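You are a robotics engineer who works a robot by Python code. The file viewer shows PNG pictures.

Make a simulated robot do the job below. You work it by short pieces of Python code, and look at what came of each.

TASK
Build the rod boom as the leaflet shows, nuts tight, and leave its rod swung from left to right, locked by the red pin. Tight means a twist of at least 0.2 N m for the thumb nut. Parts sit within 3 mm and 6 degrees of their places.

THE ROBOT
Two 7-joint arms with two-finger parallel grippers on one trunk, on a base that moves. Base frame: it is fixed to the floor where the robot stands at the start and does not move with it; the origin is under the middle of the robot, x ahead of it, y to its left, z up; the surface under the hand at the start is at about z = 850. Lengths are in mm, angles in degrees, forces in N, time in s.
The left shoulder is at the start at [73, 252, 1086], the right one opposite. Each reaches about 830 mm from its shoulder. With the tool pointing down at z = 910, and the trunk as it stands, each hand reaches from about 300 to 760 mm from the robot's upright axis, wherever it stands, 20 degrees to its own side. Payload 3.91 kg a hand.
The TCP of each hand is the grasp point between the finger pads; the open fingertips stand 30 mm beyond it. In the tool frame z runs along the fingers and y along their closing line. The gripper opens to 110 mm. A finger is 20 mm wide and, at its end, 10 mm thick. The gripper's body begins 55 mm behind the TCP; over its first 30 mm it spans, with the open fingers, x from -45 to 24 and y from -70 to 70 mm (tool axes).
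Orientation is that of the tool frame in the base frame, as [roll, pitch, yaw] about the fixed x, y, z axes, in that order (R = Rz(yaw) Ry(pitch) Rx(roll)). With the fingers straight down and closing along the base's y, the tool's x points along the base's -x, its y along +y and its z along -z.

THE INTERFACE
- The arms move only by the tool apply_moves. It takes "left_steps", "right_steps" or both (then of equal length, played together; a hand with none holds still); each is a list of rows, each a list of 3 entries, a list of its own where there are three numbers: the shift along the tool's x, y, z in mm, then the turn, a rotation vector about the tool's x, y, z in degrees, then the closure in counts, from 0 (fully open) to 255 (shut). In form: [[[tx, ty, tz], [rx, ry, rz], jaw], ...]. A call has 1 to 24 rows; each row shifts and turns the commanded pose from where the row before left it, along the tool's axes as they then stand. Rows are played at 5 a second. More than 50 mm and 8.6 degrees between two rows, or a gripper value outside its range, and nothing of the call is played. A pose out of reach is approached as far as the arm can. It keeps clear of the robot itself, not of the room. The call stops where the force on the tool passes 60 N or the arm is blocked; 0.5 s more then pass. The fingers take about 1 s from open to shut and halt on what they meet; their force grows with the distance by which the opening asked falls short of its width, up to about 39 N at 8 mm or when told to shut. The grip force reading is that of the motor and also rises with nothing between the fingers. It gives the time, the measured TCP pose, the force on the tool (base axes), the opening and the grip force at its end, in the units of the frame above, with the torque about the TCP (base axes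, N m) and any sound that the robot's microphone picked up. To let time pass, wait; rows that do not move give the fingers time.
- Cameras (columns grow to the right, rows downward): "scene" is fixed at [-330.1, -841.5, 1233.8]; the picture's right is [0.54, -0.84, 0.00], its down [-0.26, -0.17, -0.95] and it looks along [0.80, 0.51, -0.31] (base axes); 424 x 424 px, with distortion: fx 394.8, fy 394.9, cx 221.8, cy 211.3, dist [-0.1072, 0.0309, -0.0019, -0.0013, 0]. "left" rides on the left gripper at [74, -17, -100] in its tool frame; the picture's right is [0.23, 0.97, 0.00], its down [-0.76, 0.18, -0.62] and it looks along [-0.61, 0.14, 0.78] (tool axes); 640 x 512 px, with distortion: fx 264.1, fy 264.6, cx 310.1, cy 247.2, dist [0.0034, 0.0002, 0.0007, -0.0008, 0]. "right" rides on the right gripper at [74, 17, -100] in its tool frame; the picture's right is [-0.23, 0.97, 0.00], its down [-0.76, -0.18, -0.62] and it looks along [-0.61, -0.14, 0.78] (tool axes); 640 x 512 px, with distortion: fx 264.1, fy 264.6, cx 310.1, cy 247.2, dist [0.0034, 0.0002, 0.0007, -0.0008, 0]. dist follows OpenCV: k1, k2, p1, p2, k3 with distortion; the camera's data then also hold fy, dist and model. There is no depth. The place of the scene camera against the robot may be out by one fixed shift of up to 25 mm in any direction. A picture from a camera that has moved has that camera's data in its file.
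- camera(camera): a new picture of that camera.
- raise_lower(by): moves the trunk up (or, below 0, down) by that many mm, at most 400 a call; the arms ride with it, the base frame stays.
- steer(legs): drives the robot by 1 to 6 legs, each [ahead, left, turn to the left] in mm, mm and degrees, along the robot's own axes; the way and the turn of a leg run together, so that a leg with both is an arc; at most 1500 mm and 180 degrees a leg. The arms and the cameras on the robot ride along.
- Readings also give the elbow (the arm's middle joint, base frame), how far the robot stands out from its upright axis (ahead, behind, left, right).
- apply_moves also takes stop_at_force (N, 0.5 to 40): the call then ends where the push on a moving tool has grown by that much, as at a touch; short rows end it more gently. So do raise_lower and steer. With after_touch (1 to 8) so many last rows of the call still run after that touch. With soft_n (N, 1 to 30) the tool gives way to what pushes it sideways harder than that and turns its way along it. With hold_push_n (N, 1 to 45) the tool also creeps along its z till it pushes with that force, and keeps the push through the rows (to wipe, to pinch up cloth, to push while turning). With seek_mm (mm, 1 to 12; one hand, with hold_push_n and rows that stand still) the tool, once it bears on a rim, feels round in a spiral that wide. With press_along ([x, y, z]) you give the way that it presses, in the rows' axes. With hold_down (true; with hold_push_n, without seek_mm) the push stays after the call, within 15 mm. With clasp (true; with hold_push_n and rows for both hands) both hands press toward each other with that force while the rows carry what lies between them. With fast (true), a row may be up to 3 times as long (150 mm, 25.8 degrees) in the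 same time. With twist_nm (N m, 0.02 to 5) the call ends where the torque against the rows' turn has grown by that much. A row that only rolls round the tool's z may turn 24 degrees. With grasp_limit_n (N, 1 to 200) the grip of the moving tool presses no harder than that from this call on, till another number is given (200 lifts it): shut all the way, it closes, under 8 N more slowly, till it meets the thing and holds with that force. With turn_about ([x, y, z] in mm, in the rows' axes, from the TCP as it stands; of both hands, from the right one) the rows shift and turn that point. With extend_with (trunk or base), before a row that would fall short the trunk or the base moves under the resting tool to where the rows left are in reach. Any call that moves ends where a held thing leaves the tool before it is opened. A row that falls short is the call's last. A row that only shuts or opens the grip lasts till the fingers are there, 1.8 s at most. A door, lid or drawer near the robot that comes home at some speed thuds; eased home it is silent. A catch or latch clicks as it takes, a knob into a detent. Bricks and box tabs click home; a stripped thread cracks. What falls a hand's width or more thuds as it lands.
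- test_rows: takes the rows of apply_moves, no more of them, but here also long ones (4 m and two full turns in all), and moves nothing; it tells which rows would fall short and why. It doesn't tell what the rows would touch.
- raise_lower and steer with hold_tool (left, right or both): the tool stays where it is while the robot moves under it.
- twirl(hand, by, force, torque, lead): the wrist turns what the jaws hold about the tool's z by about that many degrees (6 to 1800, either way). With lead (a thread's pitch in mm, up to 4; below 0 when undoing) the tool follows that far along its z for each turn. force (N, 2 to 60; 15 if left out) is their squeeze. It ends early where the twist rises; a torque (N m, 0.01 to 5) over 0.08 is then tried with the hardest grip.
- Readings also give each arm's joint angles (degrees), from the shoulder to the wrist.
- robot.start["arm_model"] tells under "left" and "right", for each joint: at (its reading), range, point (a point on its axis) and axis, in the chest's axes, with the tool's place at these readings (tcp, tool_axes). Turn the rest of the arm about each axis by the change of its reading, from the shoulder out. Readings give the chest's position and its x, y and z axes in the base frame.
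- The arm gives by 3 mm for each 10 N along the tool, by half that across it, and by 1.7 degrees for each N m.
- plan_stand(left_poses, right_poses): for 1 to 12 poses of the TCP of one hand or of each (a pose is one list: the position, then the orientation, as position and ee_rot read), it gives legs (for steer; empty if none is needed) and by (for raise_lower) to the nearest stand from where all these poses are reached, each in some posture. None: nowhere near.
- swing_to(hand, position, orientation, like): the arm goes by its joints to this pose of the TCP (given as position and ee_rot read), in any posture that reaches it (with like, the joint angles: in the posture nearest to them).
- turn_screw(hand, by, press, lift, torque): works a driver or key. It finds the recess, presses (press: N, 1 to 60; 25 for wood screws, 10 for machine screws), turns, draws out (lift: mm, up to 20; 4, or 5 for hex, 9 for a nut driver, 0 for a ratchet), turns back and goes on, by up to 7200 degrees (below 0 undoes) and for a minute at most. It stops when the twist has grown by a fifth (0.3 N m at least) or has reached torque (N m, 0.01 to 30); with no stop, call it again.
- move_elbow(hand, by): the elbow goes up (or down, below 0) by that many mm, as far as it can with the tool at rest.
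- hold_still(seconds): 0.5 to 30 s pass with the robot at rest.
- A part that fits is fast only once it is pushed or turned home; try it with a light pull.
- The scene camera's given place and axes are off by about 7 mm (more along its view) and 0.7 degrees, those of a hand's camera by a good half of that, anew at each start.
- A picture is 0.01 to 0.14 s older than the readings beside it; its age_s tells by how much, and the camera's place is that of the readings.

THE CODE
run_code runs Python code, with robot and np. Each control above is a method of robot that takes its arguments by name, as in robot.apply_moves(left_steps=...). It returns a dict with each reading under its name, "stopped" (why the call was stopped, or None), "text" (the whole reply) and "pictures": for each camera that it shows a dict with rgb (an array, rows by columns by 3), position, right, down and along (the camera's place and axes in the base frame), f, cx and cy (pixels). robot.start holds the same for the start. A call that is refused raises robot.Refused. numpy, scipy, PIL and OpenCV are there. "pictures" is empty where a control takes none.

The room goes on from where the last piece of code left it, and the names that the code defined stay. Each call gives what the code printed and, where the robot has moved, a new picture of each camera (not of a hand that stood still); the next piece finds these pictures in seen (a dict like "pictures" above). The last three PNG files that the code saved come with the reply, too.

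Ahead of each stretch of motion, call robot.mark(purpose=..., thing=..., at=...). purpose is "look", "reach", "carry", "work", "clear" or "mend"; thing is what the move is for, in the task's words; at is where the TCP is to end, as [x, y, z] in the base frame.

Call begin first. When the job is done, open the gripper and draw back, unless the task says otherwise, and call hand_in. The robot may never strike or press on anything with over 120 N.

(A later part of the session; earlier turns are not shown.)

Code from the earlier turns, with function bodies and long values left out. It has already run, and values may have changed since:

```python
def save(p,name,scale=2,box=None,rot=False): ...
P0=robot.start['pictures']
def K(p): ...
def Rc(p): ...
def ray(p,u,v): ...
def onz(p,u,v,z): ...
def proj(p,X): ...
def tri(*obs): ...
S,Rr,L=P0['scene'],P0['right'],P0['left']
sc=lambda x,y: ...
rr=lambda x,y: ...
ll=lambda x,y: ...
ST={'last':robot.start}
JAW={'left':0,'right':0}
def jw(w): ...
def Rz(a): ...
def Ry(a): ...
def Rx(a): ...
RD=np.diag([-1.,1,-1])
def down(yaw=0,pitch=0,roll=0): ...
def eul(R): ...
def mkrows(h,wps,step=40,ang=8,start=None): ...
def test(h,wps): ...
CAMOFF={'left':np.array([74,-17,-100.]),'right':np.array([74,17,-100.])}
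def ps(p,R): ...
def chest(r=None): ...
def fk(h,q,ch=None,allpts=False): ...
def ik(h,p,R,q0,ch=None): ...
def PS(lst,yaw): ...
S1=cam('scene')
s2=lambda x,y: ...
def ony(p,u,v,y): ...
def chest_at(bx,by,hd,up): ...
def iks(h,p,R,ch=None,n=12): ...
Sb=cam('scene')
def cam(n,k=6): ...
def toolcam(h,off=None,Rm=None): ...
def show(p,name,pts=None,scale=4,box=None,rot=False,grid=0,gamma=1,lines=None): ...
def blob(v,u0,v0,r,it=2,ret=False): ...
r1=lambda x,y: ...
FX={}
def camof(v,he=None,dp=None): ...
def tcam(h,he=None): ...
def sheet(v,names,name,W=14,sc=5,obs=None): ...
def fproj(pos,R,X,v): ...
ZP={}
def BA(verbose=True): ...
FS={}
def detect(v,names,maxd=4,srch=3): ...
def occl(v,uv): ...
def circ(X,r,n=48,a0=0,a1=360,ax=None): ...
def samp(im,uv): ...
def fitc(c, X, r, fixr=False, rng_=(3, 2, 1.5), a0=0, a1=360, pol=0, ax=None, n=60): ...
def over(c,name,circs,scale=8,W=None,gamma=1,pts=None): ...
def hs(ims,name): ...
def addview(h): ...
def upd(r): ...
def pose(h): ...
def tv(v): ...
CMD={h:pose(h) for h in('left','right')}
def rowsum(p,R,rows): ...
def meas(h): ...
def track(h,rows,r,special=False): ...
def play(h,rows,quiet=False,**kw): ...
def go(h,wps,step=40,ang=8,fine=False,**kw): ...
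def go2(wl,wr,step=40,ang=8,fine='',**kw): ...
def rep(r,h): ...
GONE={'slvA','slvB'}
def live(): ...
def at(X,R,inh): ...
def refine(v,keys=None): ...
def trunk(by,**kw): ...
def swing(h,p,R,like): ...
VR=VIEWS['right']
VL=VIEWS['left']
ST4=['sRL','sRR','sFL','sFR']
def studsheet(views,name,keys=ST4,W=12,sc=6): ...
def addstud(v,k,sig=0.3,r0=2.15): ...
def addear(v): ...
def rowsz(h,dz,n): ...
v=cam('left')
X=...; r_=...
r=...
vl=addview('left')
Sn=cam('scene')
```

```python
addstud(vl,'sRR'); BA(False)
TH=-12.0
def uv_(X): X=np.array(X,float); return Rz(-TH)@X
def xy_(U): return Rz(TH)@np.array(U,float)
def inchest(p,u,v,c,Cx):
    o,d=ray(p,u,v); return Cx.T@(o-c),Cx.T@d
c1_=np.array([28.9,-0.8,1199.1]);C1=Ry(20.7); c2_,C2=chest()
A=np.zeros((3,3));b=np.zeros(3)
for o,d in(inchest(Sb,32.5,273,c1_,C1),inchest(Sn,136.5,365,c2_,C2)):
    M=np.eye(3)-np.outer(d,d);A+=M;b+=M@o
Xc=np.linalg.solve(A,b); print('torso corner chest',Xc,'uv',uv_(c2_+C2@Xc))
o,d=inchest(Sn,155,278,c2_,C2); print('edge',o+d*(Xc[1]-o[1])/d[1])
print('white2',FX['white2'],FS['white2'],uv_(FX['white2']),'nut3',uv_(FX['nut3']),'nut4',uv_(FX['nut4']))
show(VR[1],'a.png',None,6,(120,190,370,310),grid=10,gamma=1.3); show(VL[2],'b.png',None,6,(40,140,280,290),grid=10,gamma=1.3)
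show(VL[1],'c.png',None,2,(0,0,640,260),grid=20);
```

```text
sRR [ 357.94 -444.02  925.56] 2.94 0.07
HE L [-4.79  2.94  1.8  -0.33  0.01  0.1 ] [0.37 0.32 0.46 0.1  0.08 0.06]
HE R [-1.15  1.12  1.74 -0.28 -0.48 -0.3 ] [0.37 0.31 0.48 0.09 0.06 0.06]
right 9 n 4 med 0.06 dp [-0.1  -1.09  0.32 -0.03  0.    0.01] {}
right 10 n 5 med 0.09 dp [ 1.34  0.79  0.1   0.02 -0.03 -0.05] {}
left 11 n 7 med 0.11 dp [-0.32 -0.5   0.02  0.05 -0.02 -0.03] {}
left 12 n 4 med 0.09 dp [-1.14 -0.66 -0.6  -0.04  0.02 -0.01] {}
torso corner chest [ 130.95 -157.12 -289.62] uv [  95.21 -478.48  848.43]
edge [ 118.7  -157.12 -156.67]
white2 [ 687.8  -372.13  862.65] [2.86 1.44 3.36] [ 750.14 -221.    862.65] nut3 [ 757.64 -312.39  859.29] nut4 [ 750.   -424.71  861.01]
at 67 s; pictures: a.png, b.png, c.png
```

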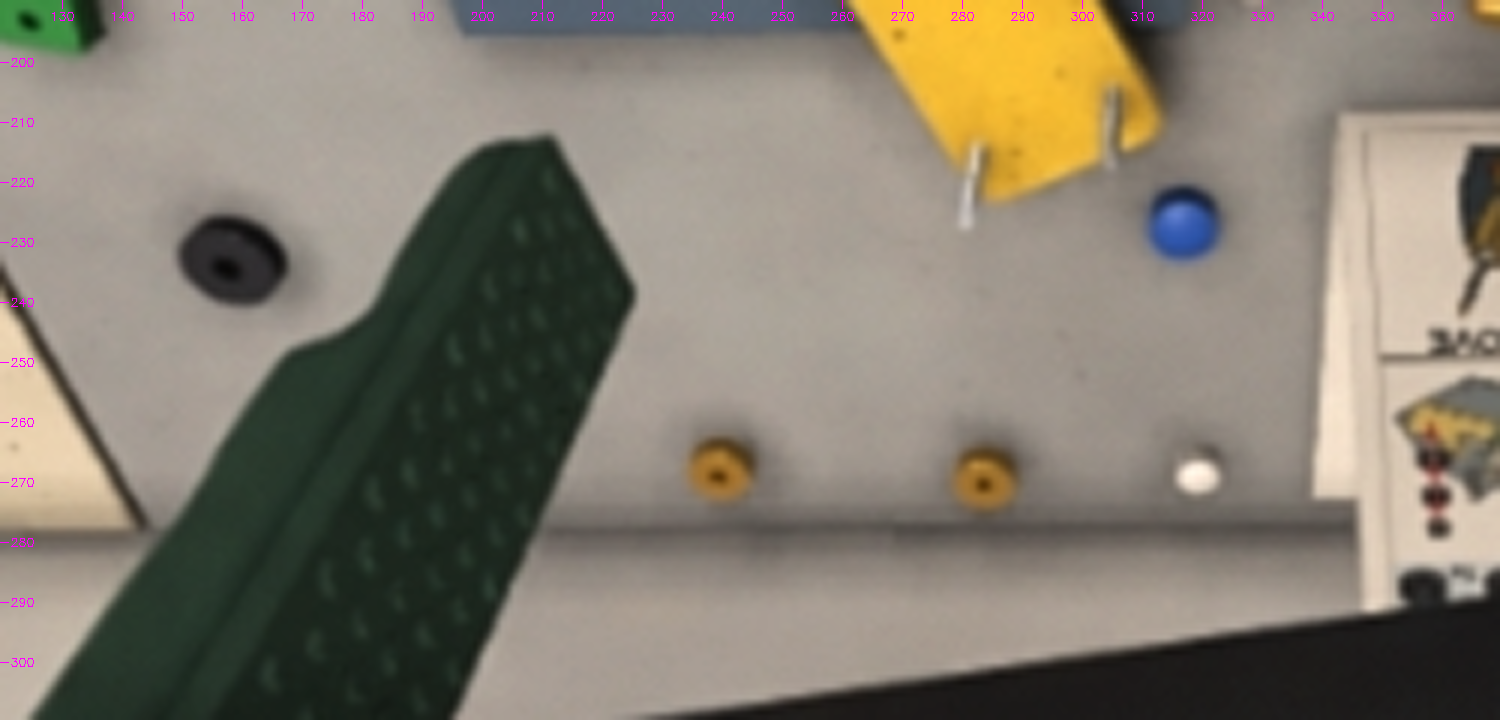

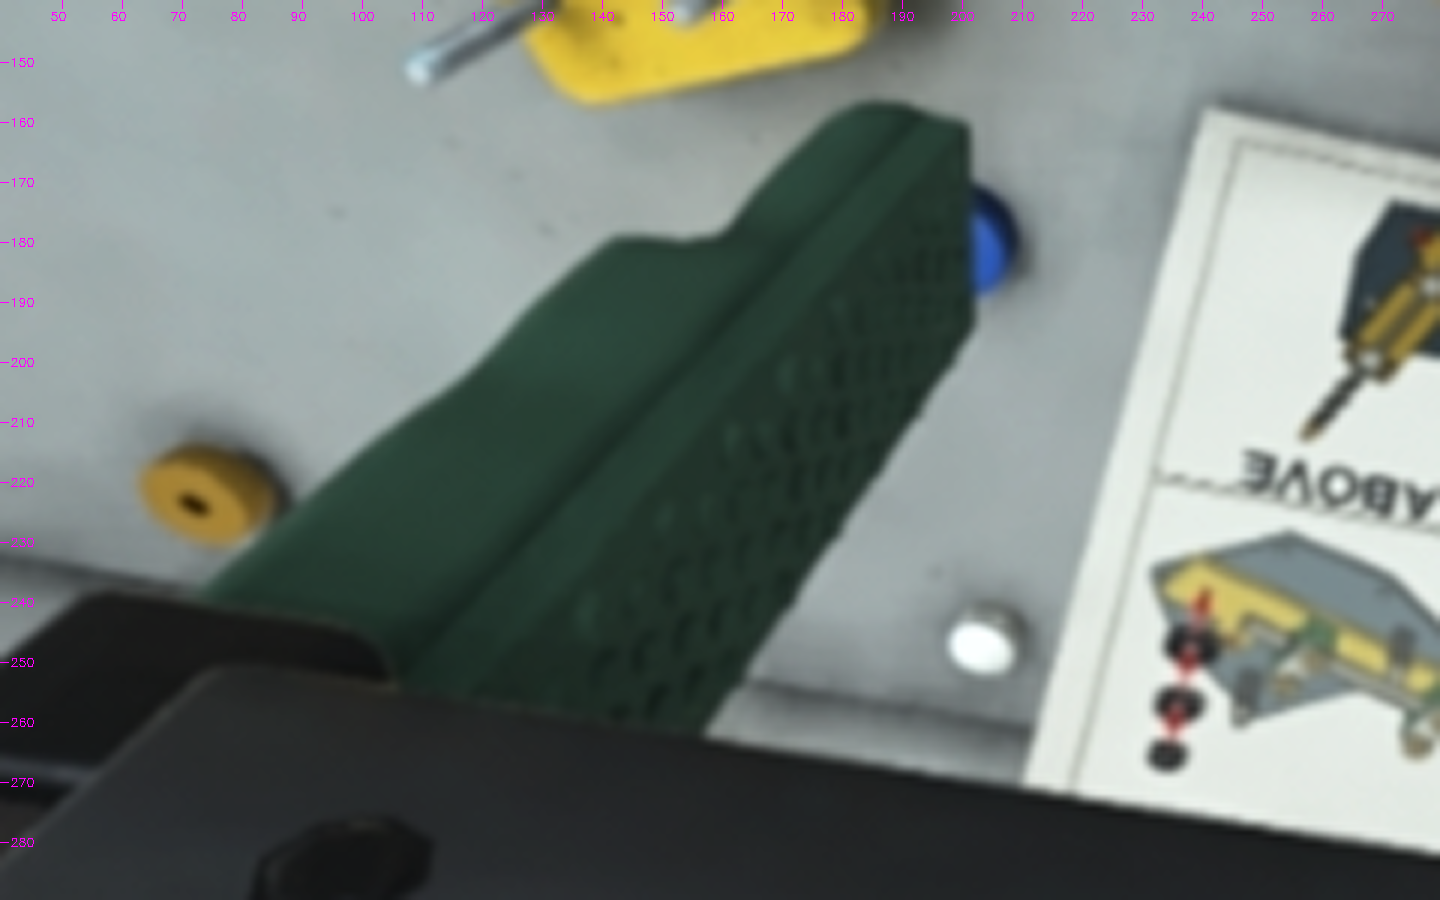

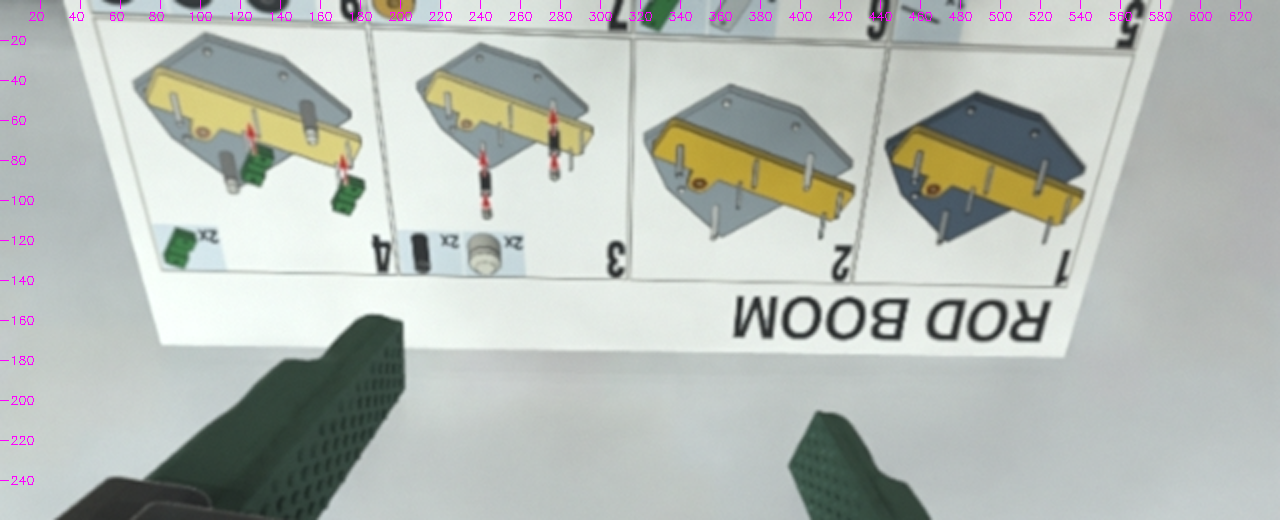

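```python
c=camof(VR[1]); 
print('back edge',[uv_(onz(c,u,v,850)) for u,v in((144,277),(240,277),(340,277))])
print('base flap',uv_(onz(c,338.5,272.5,852)),'corner',uv_(onz(c,343,208.5,852)))
c2=camof(VL[2]); print('corner',uv_(onz(c2,240.5,157.5,852)),'back',[uv_(onz(c2,u,v,850)) for u,v in((42,233),(166,254),(210,261))])
print('front edge',[uv_(onz(camof(VR[2]),u,v,850)) for u,v in((140,133),(330,131),(630,127.5))])
c3=camof(VL[1]); 
def onv(c,u,v,vv):
    o,d=ray(c,u,v);o=uv_(o);d=uv_(d); return o+d*(vv-o[1])/d[1]
print('top right',uv_(tri((c3,80,172),(S,260,130))[0]),onv(c3,80,172,-172),onv(c2,210,270,-172))
print('wall/floor left',[uv_(onz(camof(VL[0]),u,v,0)) for u,v in((385,188),(530,255))], [uv_(onz(camof(VR[10]),u,v,0)) for u,v in((0,280),(70,302))])
print('wall/floor scene',[uv_(onz(S1,u/3.5,170+v/3.5,0)) for u,v in((175,335),(600,655),(930,885))])
show(P0['scene'],'a.png',None,5,(110,0,260,160),grid=10)
```

```text
back edge [array([ 786.97, -690.61,  850.  ]), array([ 789.67, -432.26,  850.  ]), array([ 792.17, -165.09,  850.  ])]
base flap [ 773.64 -170.09  852.  ] corner [ 582.4 -169.3  852. ]
corner [ 581.7  -170.71  852.  ] back [array([ 792.22, -490.53,  850.  ]), array([ 792.52, -290.29,  850.  ]), array([ 791.39, -212.58,  850.  ])]
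front edge [array([ 254.05, -678.86,  850.  ]), array([ 253.75, -334.46,  850.  ]), array([253.59, 144.67, 850.  ])]
top right [ 738.11 -176.02 1110.69] [ 733.61 -172.   1115.92] [ 668.72 -172.    989.29]
wall/floor left [array([800.56, 686.95,  -0.  ]), array([ 791.66, 1764.49,    0.  ])] [array([ -570.79, -2607.85,     0.  ]), array([ -201.19, -2604.85,     0.  ])]
wall/floor scene [array([ 787.66, 1757.14,    0.  ]), array([785.99, 360.44,   0.  ]), array([ 791.  , -209.05,    0.  ])]
at 67 s; pictures: a.png
```

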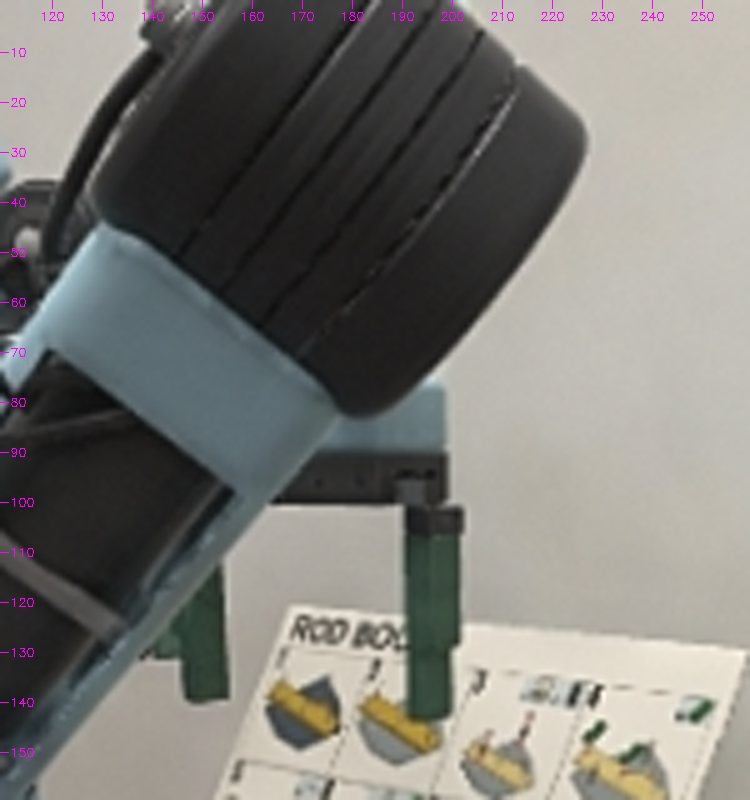

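```python
def boxpts(x0,x1,y0,y1,z0,z1,d=8):
    g=np.meshgrid(*[np.linspace(a,b,max(2,int((b-a)/d)+1)) for a,b in((x0,x1),(y0,y1),(z0,z1))]); return np.stack([a.ravel() for a in g],1)
def cylpts(r,z0,z1,d=10):
    a=np.linspace(0,2*np.pi,24); return np.array([[r*np.cos(t),r*np.sin(t),z] for t in a for z in np.arange(z0,z1+1,d)])
def handpts(h,w):
    cy=CAMOFF[h][1]
    return np.vstack([boxpts(-45,24,-70,70,-110,-55),cylpts(42,-150,-110),cylpts(50,-235,-150),boxpts(50,100,cy-28,cy+28,-135,-85),boxpts(-10,10,w/2,w/2+18,-55,5),boxpts(-10,10,-w/2-18,-w/2,-55,5)])
LB0=np.array([582,852.]);LB1=np.array([738,1114.])
def clear(P):
    U=P@Rz(-TH).T; wall=792-U[:,0]; d=LB1-LB0; t=np.clip(((U[:,[0,2]]-LB0)@d)/(d@d),0,1)
    dl=np.hypot(np.linalg.norm(U[:,[0,2]]-LB0-t[:,None]*d,axis=1),np.maximum(-170-U[:,1],0))
    return wall.min(),dl.min(),(U[:,2]-850).min()
W2=FX['white2'].copy(); W2[2]=861.5; W2=onz(camof(VL[2]),*VL[2]['obs']['white2'][:2],861.5); print(W2,uv_(W2))
for flip in(0,1):
  for th in (25,30,35,40,45,50):
    row=[]
    for az in (15,25,35,45,55,65,75):
        R=Rz(TH+az)@Ry(-th)@Rz(180*flip)@RD; p=np.array([W2[0],W2[1],857])-R@[0,0,27]
        c=clear(p+handpts('right',30)@R.T); row.append('%3d/%3d/%3d'%c)
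    print(flip,th,' | '.join(row))
```

```text
[ 688.57 -372.64  861.5 ] [ 751.   -221.34  861.5 ]
0 25  16/  5/ 22 |   5/ 15/ 22 |  -4/ 20/ 22 | -12/ 21/ 22 | -19/ 27/ 22 | -25/ 36/ 22 | -28/ 44/ 22
0 30  24/  5/ 21 |  13/ 14/ 21 |   2/ 18/ 21 |  -7/ 24/ 21 | -15/ 33/ 21 | -21/ 42/ 21 | -26/ 50/ 21
0 35  32/  5/ 19 |  20/ 14/ 19 |   9/ 19/ 19 |  -1/ 29/ 19 | -10/ 38/ 19 | -18/ 47/ 19 | -23/ 55/ 19
0 40  38/  5/ 17 |  27/ 12/ 17 |  15/ 23/ 17 |   4/ 34/ 17 |  -5/ 43/ 17 | -14/ 51/ 17 | -21/ 60/ 17
0 45  40/  5/ 15 |  34/ 15/ 15 |  22/ 26/ 15 |  10/ 37/ 15 |  -1/ 47/ 15 | -11/ 56/ 15 | -19/ 67/ 15
0 50  42/  3/  2 |  36/ 17/  2 |  28/ 30/  2 |  15/ 41/  2 |   3/ 50/  2 |  -8/ 61/  2 | -17/ 73/  2
1 25 -12/  5/ 22 | -17/ 15/ 22 | -20/ 20/ 22 | -21/ 28/ 22 | -20/ 39/ 22 | -18/ 49/ 22 | -23/ 49/ 22
1 30   0/  5/ 21 |  -5/ 14/ 21 |  -9/ 22/ 21 | -12/ 34/ 21 | -13/ 44/ 21 | -13/ 54/ 21 | -21/ 57/ 21
1 35  12/  5/ 19 |   5/ 14/ 19 |   0/ 26/ 19 |  -3/ 38/ 19 |  -5/ 49/ 19 | -10/ 59/ 19 | -19/ 65/ 19
1 40  24/  5/ 17 |  17/ 17/ 17 |  11/ 30/ 17 |   5/ 42/ 17 |   1/ 53/ 17 |  -7/ 63/ 17 | -17/ 72/ 17
1 45  37/  5/ 15 |  29/ 19/ 15 |  22/ 33/ 15 |  15/ 45/ 15 |   7/ 56/ 15 |  -5/ 68/ 15 | -15/ 78/ 15
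1 50  42/  7/ 13 |  36/ 22/ 13 |  30/ 36/ 13 |  24/ 48/ 13 |  10/ 60/ 13 |  -2/ 73/ 13 | -14/ 87/ 13
at 67 s; pictures: none, as the robot has not moved
```

```python
Rt=Rz(TH+33)@Ry(-42)@RD
def gpos(X,R,zc=856.5,xo=4,zo=29): return np.array([X[0],X[1],zc])-R@[xo,0,zo]
g=gpos(W2,Rt); print(g,'lowest corner',(g+Rt@[10,0,30])[2],clear(g+handpts('left',32)@Rt.T))
q,e=ik('left',g,Rt,np.array(ST['last']['left_joint angles'])); pts=fk('left',q,None,True)[2]; print(q,e,uv_(pts[3]),uv_(pts[5]))
hv=g-Rt[:,2]*55
def studclear(P):
    out=[]
    for k in ST4+['postW','postL','postR']:
        X=FX[k]; out.append(np.hypot(np.linalg.norm(P[:,:2]-X[:2],axis=1),np.maximum(P[:,2]-X[2]-5,0)).min())
    return np.round(out)
for s in(0,20,40,55,80): print(s,studclear(g-Rt[:,2]*s+handpts('left',32)@Rt.T))
w=[(hv+[-40,-25,60],Rt,jw(34)),(hv,None,None,20)]
test('left',w+[(g,None)])
```

```text
[ 673.23 -378.53  880.73] lowest corner 851.7420715363695 (np.float64(19.47657877350514), np.float64(21.52148940207923), np.float64(20.320692173304224))
[ 106.79    5.29 -103.02   61.49 -133.5    78.42  -79.2 ] 0.001684302362364114 [ 444.85  -67.64 1105.66] [ 630.58 -299.58 1021.95]
0 [173. 160.  72.  21. 266. 123. 164.]
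20 [163. 147.  68.  20. 260. 117. 150.]
40 [153. 135.  67.  20. 253. 113. 139.]
55 [146. 127.  67.  21. 245. 113. 131.]
80 [138. 117.  67.  25. 232. 113. 122.]
every row is in reach
at 67 s; pictures: scene
```

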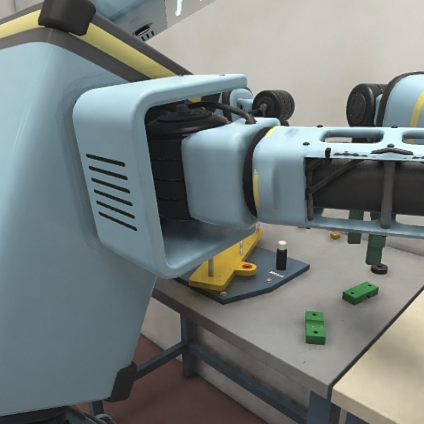

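```python
robot.mark(purpose='reach',thing='white cap',at=list(g))
r=go('left',w,step=35,ang=6,stop_at_force=None) if False else go('left',w,step=35,ang=6)
vl=addview('left'); vl['obs']=detect(vl,['white2','blue','nut3','nut4']); refine(vl); sheet(vl,FX,'a.png',W=20,sc=3); print(vl['obs'])
```

```text
left t 70.0 pos [637.7, -388.9, 922.1] rpy* [ -0.2 -41.8  21.3] F [-0.5, -0.8, 0.1] M [0.03, -0.02, 0.02] w 34.3 g 0.1 stop None q [111, 7, -102, 73, -131, 86, -75]
   > left joints allow a turn about the tool's z of: [100.0, -260.0]
{'white2': (np.float64(303.56311790482357), np.float64(165.55211717415074))}
at 70 s; pictures: scene, left, a.png
```

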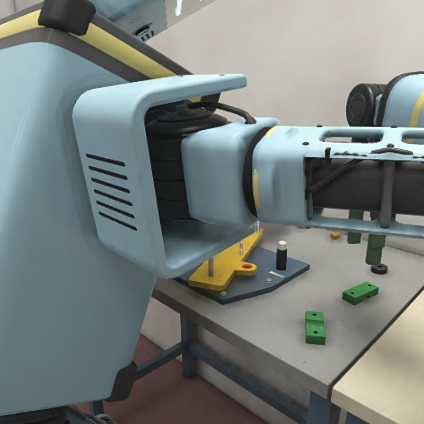

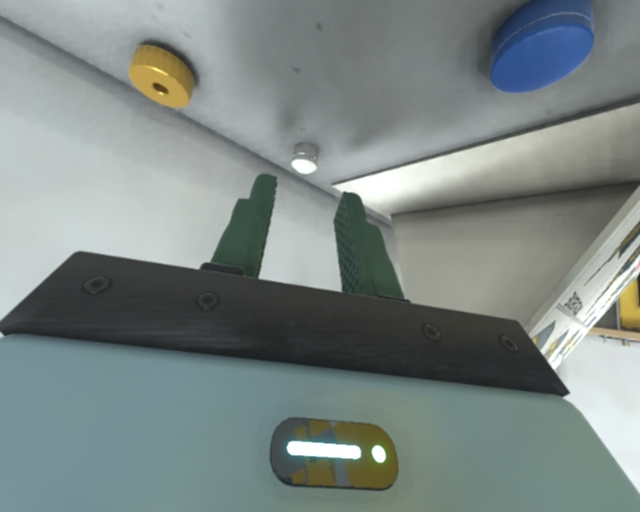

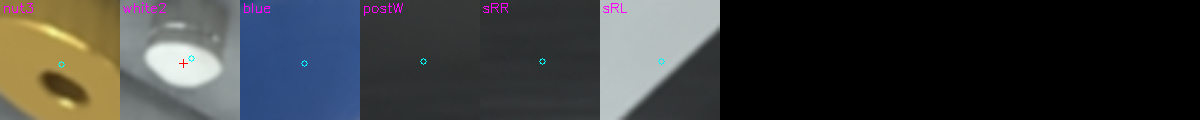

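```python
vl['obs']['nut3']=blob(vl,160,89,5)[:2]
c=camof(vl); X,r_,e=fitc(c,FX['blue'],13,rng_=(6,3,1.5)); print('blue',X,r_,e,FX['blue'])
ZP['white2']=(861.5,0.3)
VL[2]['obs']['nut4']=blob(VL[2],72,223.3,1.8)[:2]
BA(False); c=camof(vl)
for k in('white2','nut3','nut4','nut2','nut1'): print(k,FX[k],FS[k],uv_(FX[k]))
N=FX['nut3']; X,r_,e=fitc(c,N,14,rng_=(5,3,1.5)); print(X,r_,e)
hs([over(c,None,[(FX['white2'],9),(FX['white2']-[0,0,11.5],9)],W=30),over(c,None,[(X,r_),([X[0],X[1],850],r_)],W=45,scale=6)],'a.png')
print(pose('left')[0],CMD['left'][0])
```

```text
blue [ 565.78 -351.11  861.88] 13.940983348126515 0.0 [ 565.06 -351.65  861.88]
HE L [-4.66  2.96  1.76 -0.35  0.01  0.09] [0.35 0.31 0.44 0.1  0.08 0.06]
HE R [-1.06  1.12  1.72 -0.31 -0.48 -0.3 ] [0.36 0.31 0.48 0.09 0.06 0.06]
right 9 n 4 med 0.06 dp [-0.08 -1.11  0.34 -0.03  0.    0.01] {}
right 10 n 5 med 0.09 dp [ 1.36  0.78  0.13  0.02 -0.03 -0.05] {}
left 12 n 4 med 0.09 dp [-1.08 -0.69 -0.54 -0.04  0.02 -0.01] {}
left 13 n 2 med 0.08 dp [-0.78  0.08 -1.37 -0.    0.02  0.  ] {}
white2 [ 689.45 -372.73  861.58] [0.81 0.59 0.29] [ 751.88 -221.24  861.58]
nut3 [ 672.73 -461.69  863.11] [2.41 0.82 1.62] [ 754.02 -311.74  863.11]
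nut4 [ 643.92 -570.38  862.78] [1.64 1.64 1.95] [ 748.43 -424.04  862.78]
nut2 [ 424.61 -232.65  863.4 ] [0.37 0.34 0.57] [ 463.7  -139.28  863.4 ]
nut1 [314.7    7.91 862.55] [0.94 2.84 3.98] [306.18  73.17 862.55]
[ 672.96 -461.57  863.11] 12.942355837955507 0.26239373981504227
[ 637.84 -389.62  921.49] [ 638.52 -390.88  921.75]
at 70 s; pictures: a.png
```

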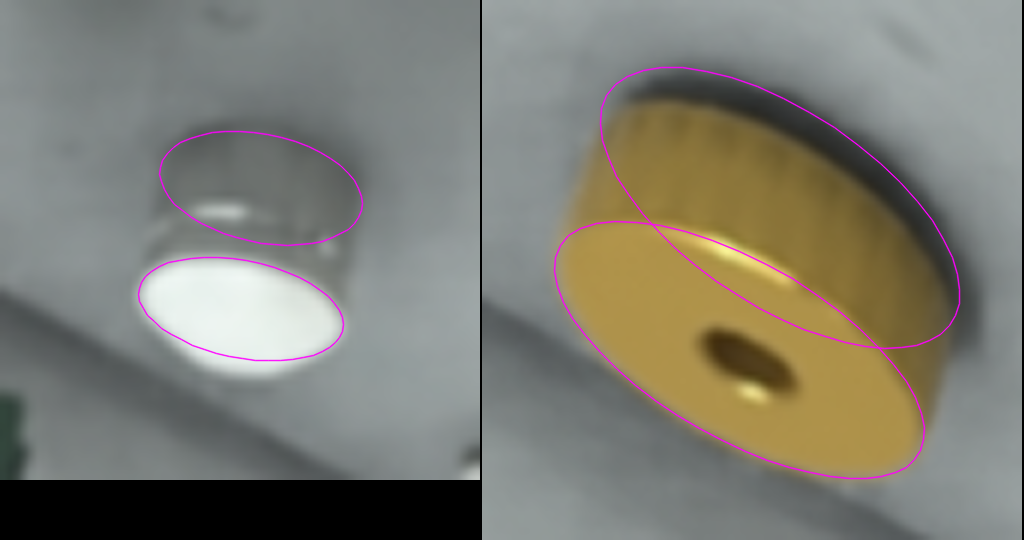

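```python
W2=FX['white2']; g=gpos(W2,Rt,zc=856.8,xo=3.5)
r=go('left',[(g-Rt[:,2]*15,Rt,jw(30),14),(g,None,None,5)],fine=True,stop_at_force=5)
if not r['stopped']: r=go('left',[(None,None,jw(6))])
vl=addview('left'); GONE.add('white2')
c=camof(vl); X,r_,e=fitc(c,W2,9,fixr=True,rng_=(4,2,1.5),a0=110,a1=290); print(X,e); 
Xb,r_,e=fitc(c,X-[0,0,11.5],9,fixr=True,rng_=(2,1.5),a0=130,a1=270); print(Xb,e)
over(c,'a.png',[(X,9),(X-[0,0,11.5],9)],W=40,gamma=0.8); print('in tool',c['TR'].T@(X-[0,0,11.5]-c['Tp']))
```

```text
left t 72.5 pos [674.5, -380.0, 881.6] rpy* [  0.1 -42.1  21.2] F [-0.9, -1.1, 0.7] M [0.03, 0.03, 0.03] w 30.4 g 0.1 stop None q [107, 5, -104, 61, -133, 78, -79]
   > left joints allow a turn about the tool's z of: [100.0, -260.0]
left t 73.1 pos [674.4, -380.1, 881.7] rpy* [  0.1 -42.1  21.1] F [0.7, 0.5, -0.2] M [0.0, 0.0, 0.03] w 16.7 g 39.0 stop None q [107, 5, -104, 61, -133, 78, -79]
   > left joints allow a turn about the tool's z of: [100.0, -260.0]
[ 690.74 -373.67  861.58] 0.10624313234378266
[ 689.72 -373.71  850.08] 0.0
in tool [ 7.15  0.25 35.45]
at 73 s; pictures: scene, left, a.png
```

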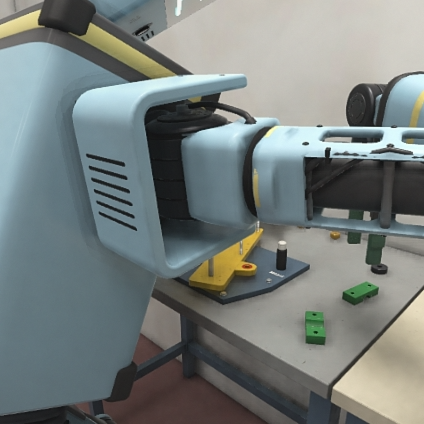

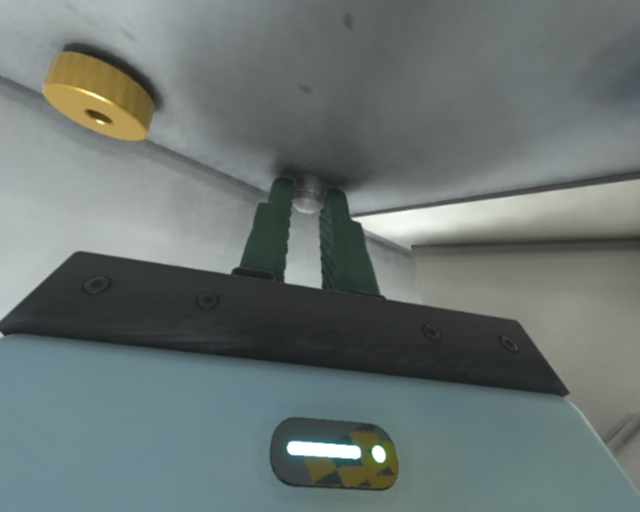

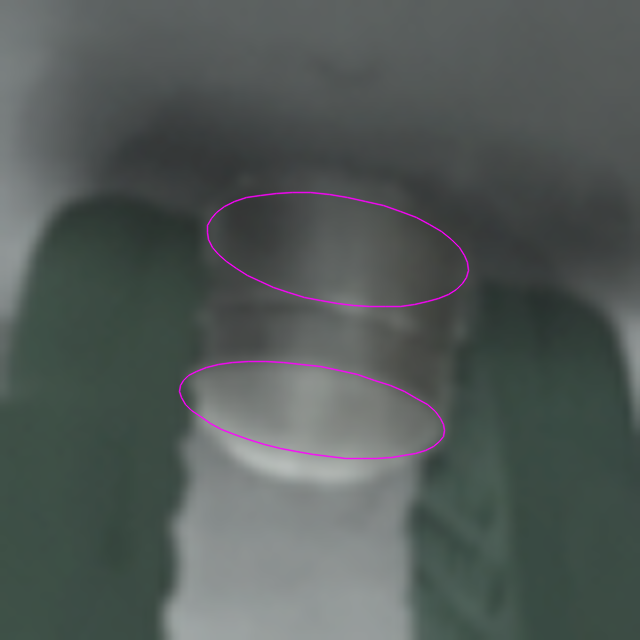

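```python
vl['obs']={'nut3':blob(vl,97.5,116,8)[:2]}; c=camof(vl); X,r_,e=fitc(c,onz(c,*vl['obs']['nut3'],FX['nut3'][2]),3.3,rng_=(2,1.5)); print(X,r_,e)
BA(False); c=camof(vl); print('tool',c['Tp'],meas('left')[0]); inW=c['TR'].T@(np.array([W2[0],W2[1],850])-c['Tp']); print(inW); Rgrip=c['TR'].copy()
Rp=Rz(-33)@Rgrip; inW[1]=0
hv=at(FX['postL']+[0,0,9],Rp,inW); pl=CMD['left'][0]
for dz in(0,-16): print(studclear(hv+[0,0,dz]+handpts('left',18)@Rp.T))
w=[(pl+[-6,-3,14],None,None,15),(pl+[-35,-14,70],None,None,30),(pl+[-80,-15,115],None,None,35),(hv+[25,0,45],Rp),(hv,None,None,16)]
test('left',w+[(hv-[0,0,25],None)])
```

```text
[ 673.08 -460.97  863.11] 3.165886007900665 0.24213772412999313
HE L [-4.65  2.94  1.74 -0.35  0.01  0.09] [0.34 0.31 0.44 0.09 0.08 0.06]
HE R [-1.06  1.11  1.72 -0.3  -0.48 -0.3 ] [0.36 0.31 0.48 0.09 0.06 0.06]
right 9 n 4 med 0.06 dp [-0.08 -1.1   0.34 -0.03  0.    0.01] {}
right 10 n 5 med 0.09 dp [ 1.37  0.79  0.12  0.02 -0.03 -0.05] {}
left 13 n 2 med 0.09 dp [-0.72  0.21 -1.39 -0.    0.02  0.  ] {}
left 14 n 1 med 0.01 dp [-0.11 -0.36 -0.05 -0.    0.   -0.  ] {}
tool [ 673.63 -380.91  881.2 ] [ 674.4 -380.1  881.7]
[ 7.64  1.9  35.05]
[ 47.  67.  86. 106.  84.  34. 145.]
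[ 33.  57.  82. 103.  82.  23. 137.]
every row is in reach
at 73 s; pictures: scene
```

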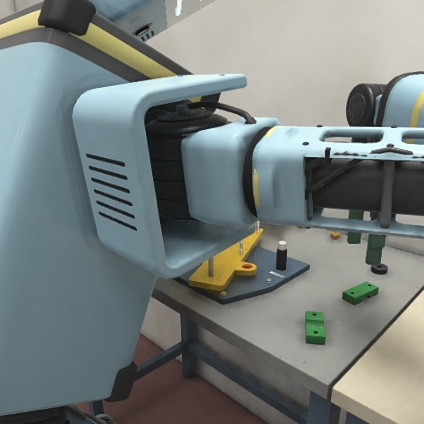

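```python
def pathclear(h,w,wd,step=40,ang=8):
    p,R=CMD[h]; H=handpts(h,wd); m=[]
    for row in mkrows(h,w,step/2,ang/2,start=CMD[h]):
        p,R=rowsum(p,R,[row]); P=p+H@R.T; m.append([*clear(P),studclear(P).min(),(p+R@[0,0,30])[2]])
    m=np.array(m); print('min wall/leaflet/table/studs/tip z',m.min(0)); return m
m=pathclear('left',w,18)
if m[:,:4].min()>12:
    robot.mark(purpose='carry',thing='white cap',at=list(hv))
    r=go('left',w,step=35,ang=6)
    vl=addview('left'); vl['obs']=detect(vl,[k for k in live() if k not in ST4+['postR','ear','postL']]); refine(vl); sheet(vl,FX,'a.png',W=20,sc=3);
```

```text
min wall/leaflet/table/studs/tip z [ 20.63  20.31  27.93  23.   866.14]
left t 76.9 pos [399.2, -348.5, 955.1] rpy* [  0.1 -42.  -11.7] F [0.1, 0.1, -0.7] M [-0.02, -0.02, 0.0] w 16.7 g 38.5 stop None q [115, 22, -104, 136, -138, 99, -65]
   > left joints allow a turn about the tool's z of: [150.0, -260.0]
at 77 s; pictures: scene, left, a.png
```

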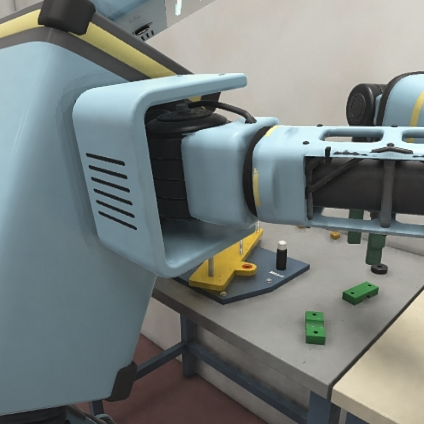

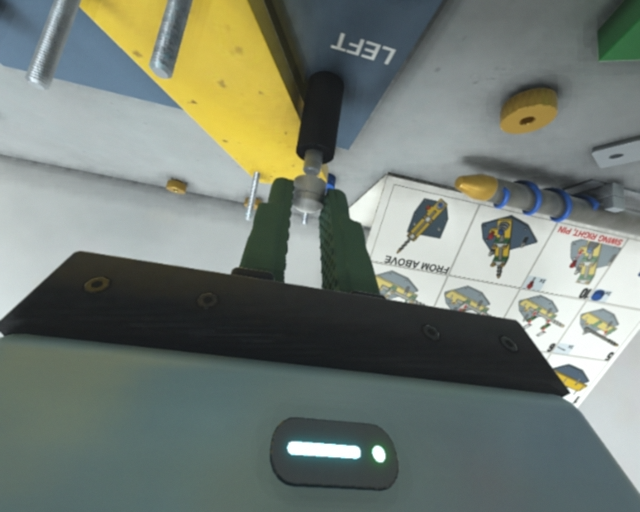

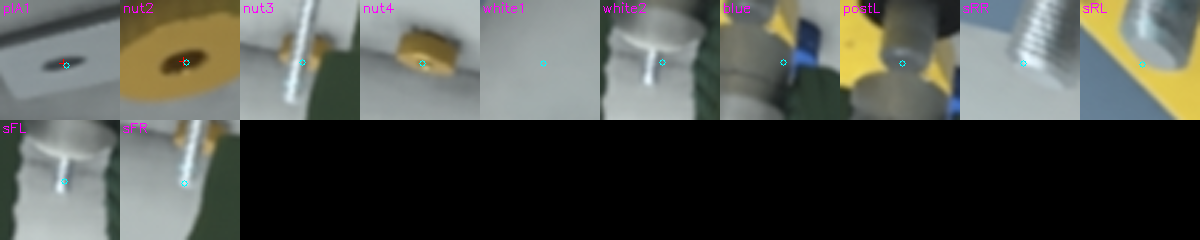

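```python
c=camof(vl); vl['obs']={}
for k in('nut2','plA1'): 
    uv=proj(c,FX[k]); b=blob(vl,uv[0]-.5,uv[1]-.5,3); print(k,uv,b); vl['obs'][k]=b[:2]
hs([over(c,None,[(FX[k],2.1),(FX[k]-[0,0,1],3)],scale=12,W=18) for k in('sRR','sRL')]+[show(c,None,None,12,(292,140,332,225),grid=5,gamma=0.8)],'a.png')
print([ (k,proj(c,FX[k])) for k in('sRR','sRL','postL')])
```

```text
nut2 [527.66 120.37] (np.float64(526.8719194312796), np.float64(119.8877962085308), np.float64(4.581327113429437))
plA1 [616.66 156.25] (np.float64(615.6029191616766), np.float64(155.67702095808383), np.float64(3.6454681109801608))
[('sRR', array([30.52, 80.63])), ('sRL', array([156.27,  75.92])), ('postL', array([310.36, 171.8 ]))]
at 77 s; pictures: a.png
```

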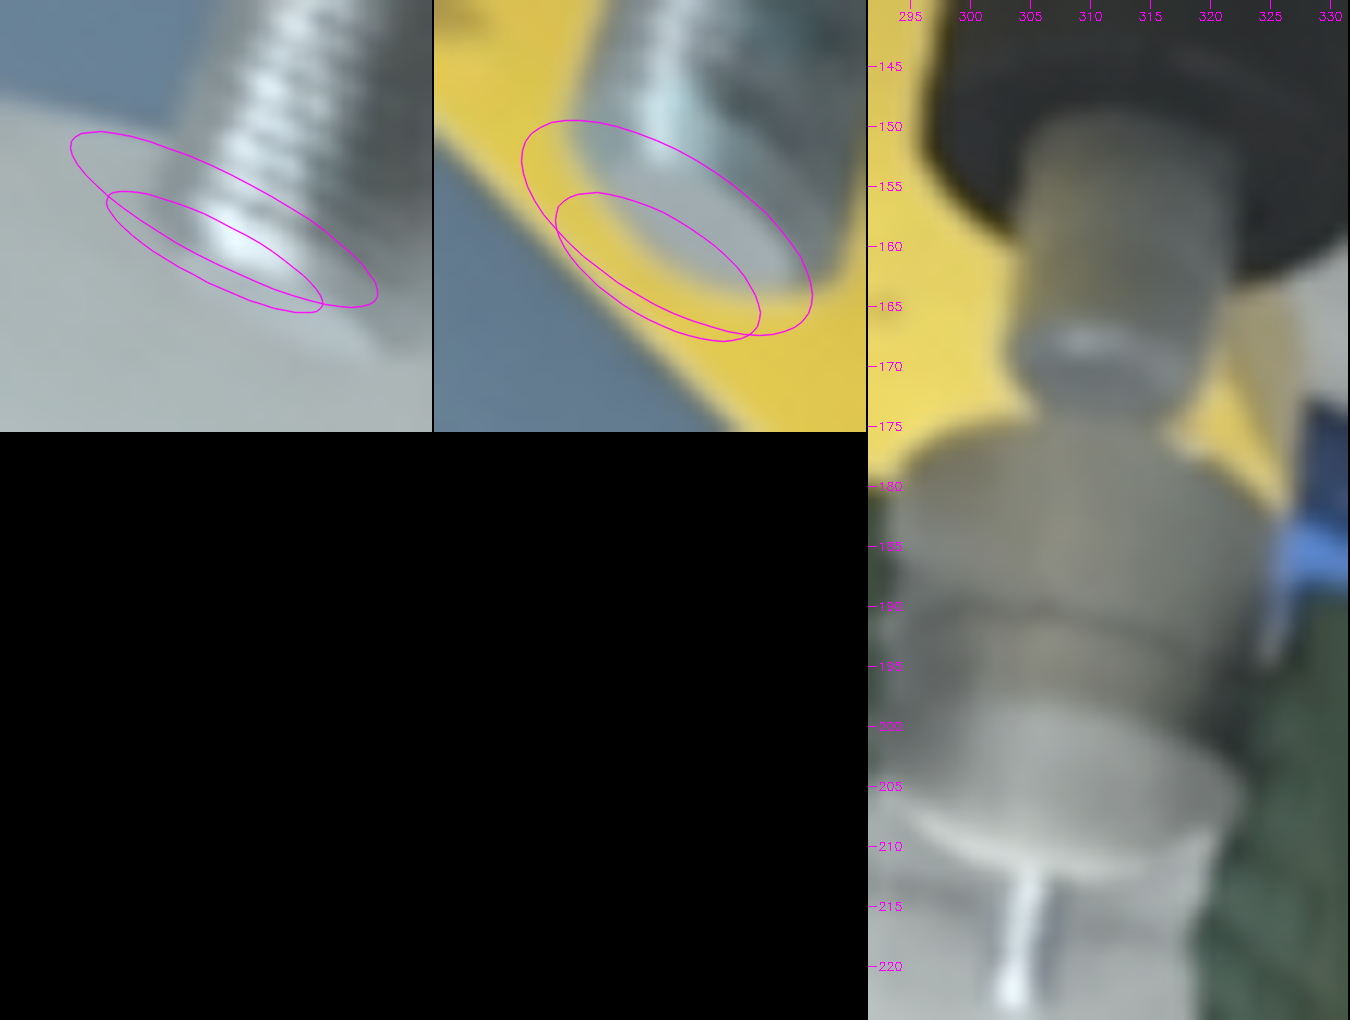

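```python
vl['obs']['sRL']=(156.27+3.5,75.92-2.25,0.6); vl['obs']['sRR']=(30.52+6.0,80.63+5.0,1.0); vl['obs']['postL']=(310.8,171.6,0.5)
BA(False); c=camof(vl)
for k in ST4+['postL']: print(k,FX[k],FS.get(k))
Xw=c['Tp']+c['TR']@inW
X,r_,e=fitc(c,Xw,9,fixr=True,a0=110,a1=230,rng_=(2,1.5)); print(Xw,X,e)
over(c,'a.png',[(Xw,9),(Xw+[0,0,11.5],9),(FX['postL'],4.7),([*FX['postL'][:2],905],5),([*FX['postL'][:2],862],11)],scale=8,gamma=0.8);
```

```text
HE L [-4.71  2.94  1.7  -0.33  0.01  0.09] [0.33 0.29 0.42 0.09 0.07 0.06]
HE R [-1.08  1.13  1.72 -0.31 -0.48 -0.3 ] [0.35 0.31 0.47 0.09 0.06 0.06]
right 9 n 4 med 0.06 dp [-0.06 -1.1   0.35 -0.03  0.    0.01] {}
right 10 n 5 med 0.09 dp [ 1.39  0.8   0.14  0.02 -0.03 -0.05] {}
left 14 n 1 med 0.01 dp [-0.12 -0.37 -0.07 -0.    0.   -0.  ] {}
left 15 n 5 med 0.10 dp [-0.84 -0.23  0.75  0.02  0.   -0.01] {}
sRL [ 344.9  -393.29  927.41] [0.36 0.38 0.59]
sRR [ 356.65 -443.87  927.32] [0.41 0.59 0.71]
sFL [ 491.34 -358.98  923.2 ] [0.5  0.45 1.45]
sFR [ 502.74 -410.39  925.78] None
postL [ 417.56 -353.37  915.94] [0.34 0.3  0.46]
[ 415.79 -353.    923.88] [ 414.31 -352.85  923.88] 0.16700931002473834
at 77 s; pictures: a.png
```

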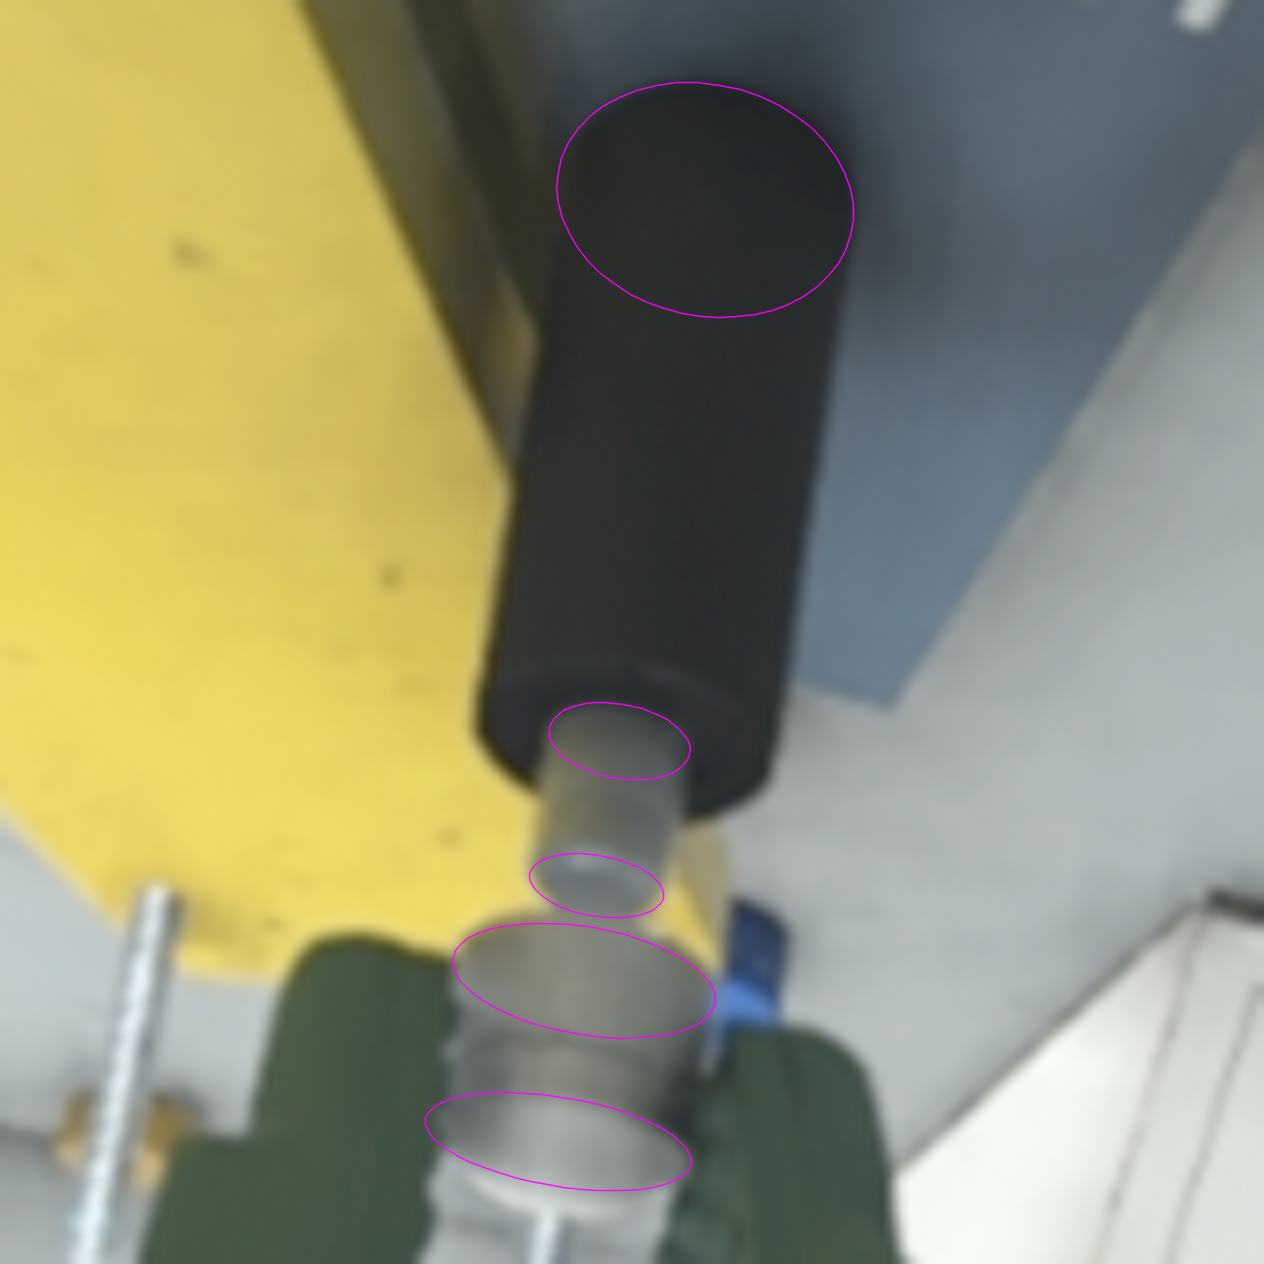

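```python
inW2=inW+c['TR'].T@np.array([-0.4,0.1,-0.4]); P=FX['postL']
robot.mark(purpose='work',thing='white cap',at=list(at(P-[0,0,7],Rp,inW2)))
r=go('left',[(at(P+[0,0,3],Rp,inW2),Rp,None,3),(at(P-[0,0,12],Rp,inW2),None,None,2)],fine=True,stop_at_force=5)
p,R=meas('left'); print('cap bottom',p+R@inW2,P)
```

```text
left t 78.6 pos [401.2, -348.9, 948.1] rpy* [  0.1 -41.9 -12.1] F [-0.3, -0.7, 0.0] M [0.02, 0.02, 0.02] w 16.7 g 39.0 stop stopped in row 6 (left hand): the force on the tool changed by as much as was asked; the commanded pose now lies on the row's line, as far along as the tool got q [114, 22, -105, 135, -139, 98, -65]
   > left joints allow a turn about the tool's z of: [150.0, -260.0]
   > stopped in row 6 (left hand): the force on the tool changed by as much as was asked; the commanded pose now lies on the row's line, as far along as the tool got
cap bottom [ 418.14 -352.45  916.51] [ 417.56 -353.37  915.94]
at 79 s; pictures: scene, left
```

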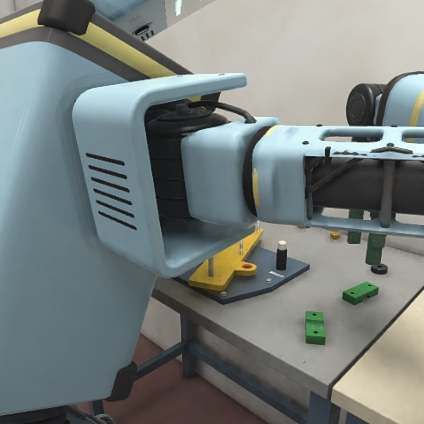

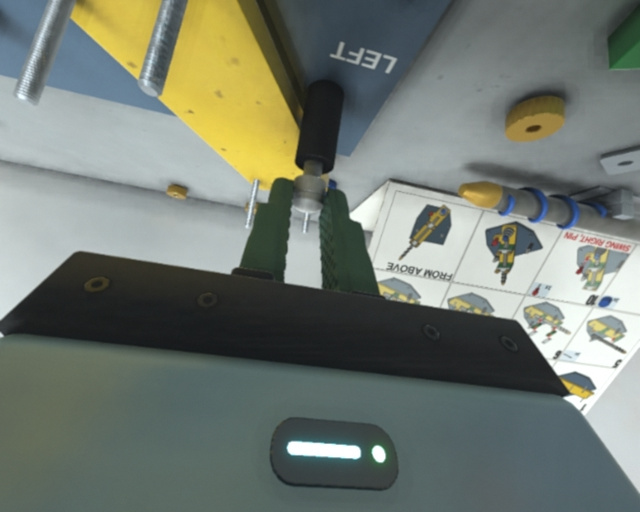

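```python
vl=addview('left'); c=camof(vl); vl['obs']={}
for k in('nut2','plA1'): 
    uv=proj(c,FX[k]); b=blob(vl,uv[0],uv[1],3); print(k,uv,b); vl['obs'][k]=b[:2]
X,r_,e=fitc(c,FX['sRL'],2.2,fixr=True,rng_=(5,2.5,1.5)); print(X,e); vl['obs']['sRL']=(*proj(c,X),0.6)
BA(False); c=camof(vl); Xw=c['Tp']+c['TR']@inW2; print(Xw,FX['postL'])
hs([over(c,None,[(Xw,9),(Xw+[0,0,11.9],9),([*FX['postL'][:2],905],5)],scale=12,gamma=0.8),over(c,None,[(FX['sRL'],2.1)],scale=12,W=18),over(c,None,[(FX['sRR'],2.1)],scale=12,W=18)],'a.png')
```

```text
nut2 [534.66 126.83] (np.float64(533.5636213408876), np.float64(128.06692634560906), np.float64(4.590003877099631))
plA1 [626.13 161.85] (np.float64(625.4289285714286), np.float64(162.71642857142857), np.float64(3.731763325901154))
[ 345.67 -394.46  927.41] 0.11905153954007291
HE L [-4.66  2.95  1.64 -0.33  0.01  0.09] [0.33 0.28 0.41 0.09 0.07 0.06]
HE R [-1.05  1.12  1.68 -0.31 -0.48 -0.3 ] [0.35 0.31 0.47 0.09 0.06 0.06]
right 9 n 4 med 0.06 dp [-0.05 -1.1   0.37 -0.03  0.    0.01] {}
right 10 n 5 med 0.09 dp [ 1.4   0.79  0.16  0.02 -0.03 -0.05] {}
left 15 n 5 med 0.17 dp [-0.84 -0.3   0.83  0.02 -0.01 -0.02] {}
left 16 n 3 med 0.07 dp [-0.04  0.45 -0.55 -0.01  0.01 -0.  ] {}
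[ 418.35 -353.79  915.87] [ 417.53 -353.41  916.03]
at 79 s; pictures: a.png
```

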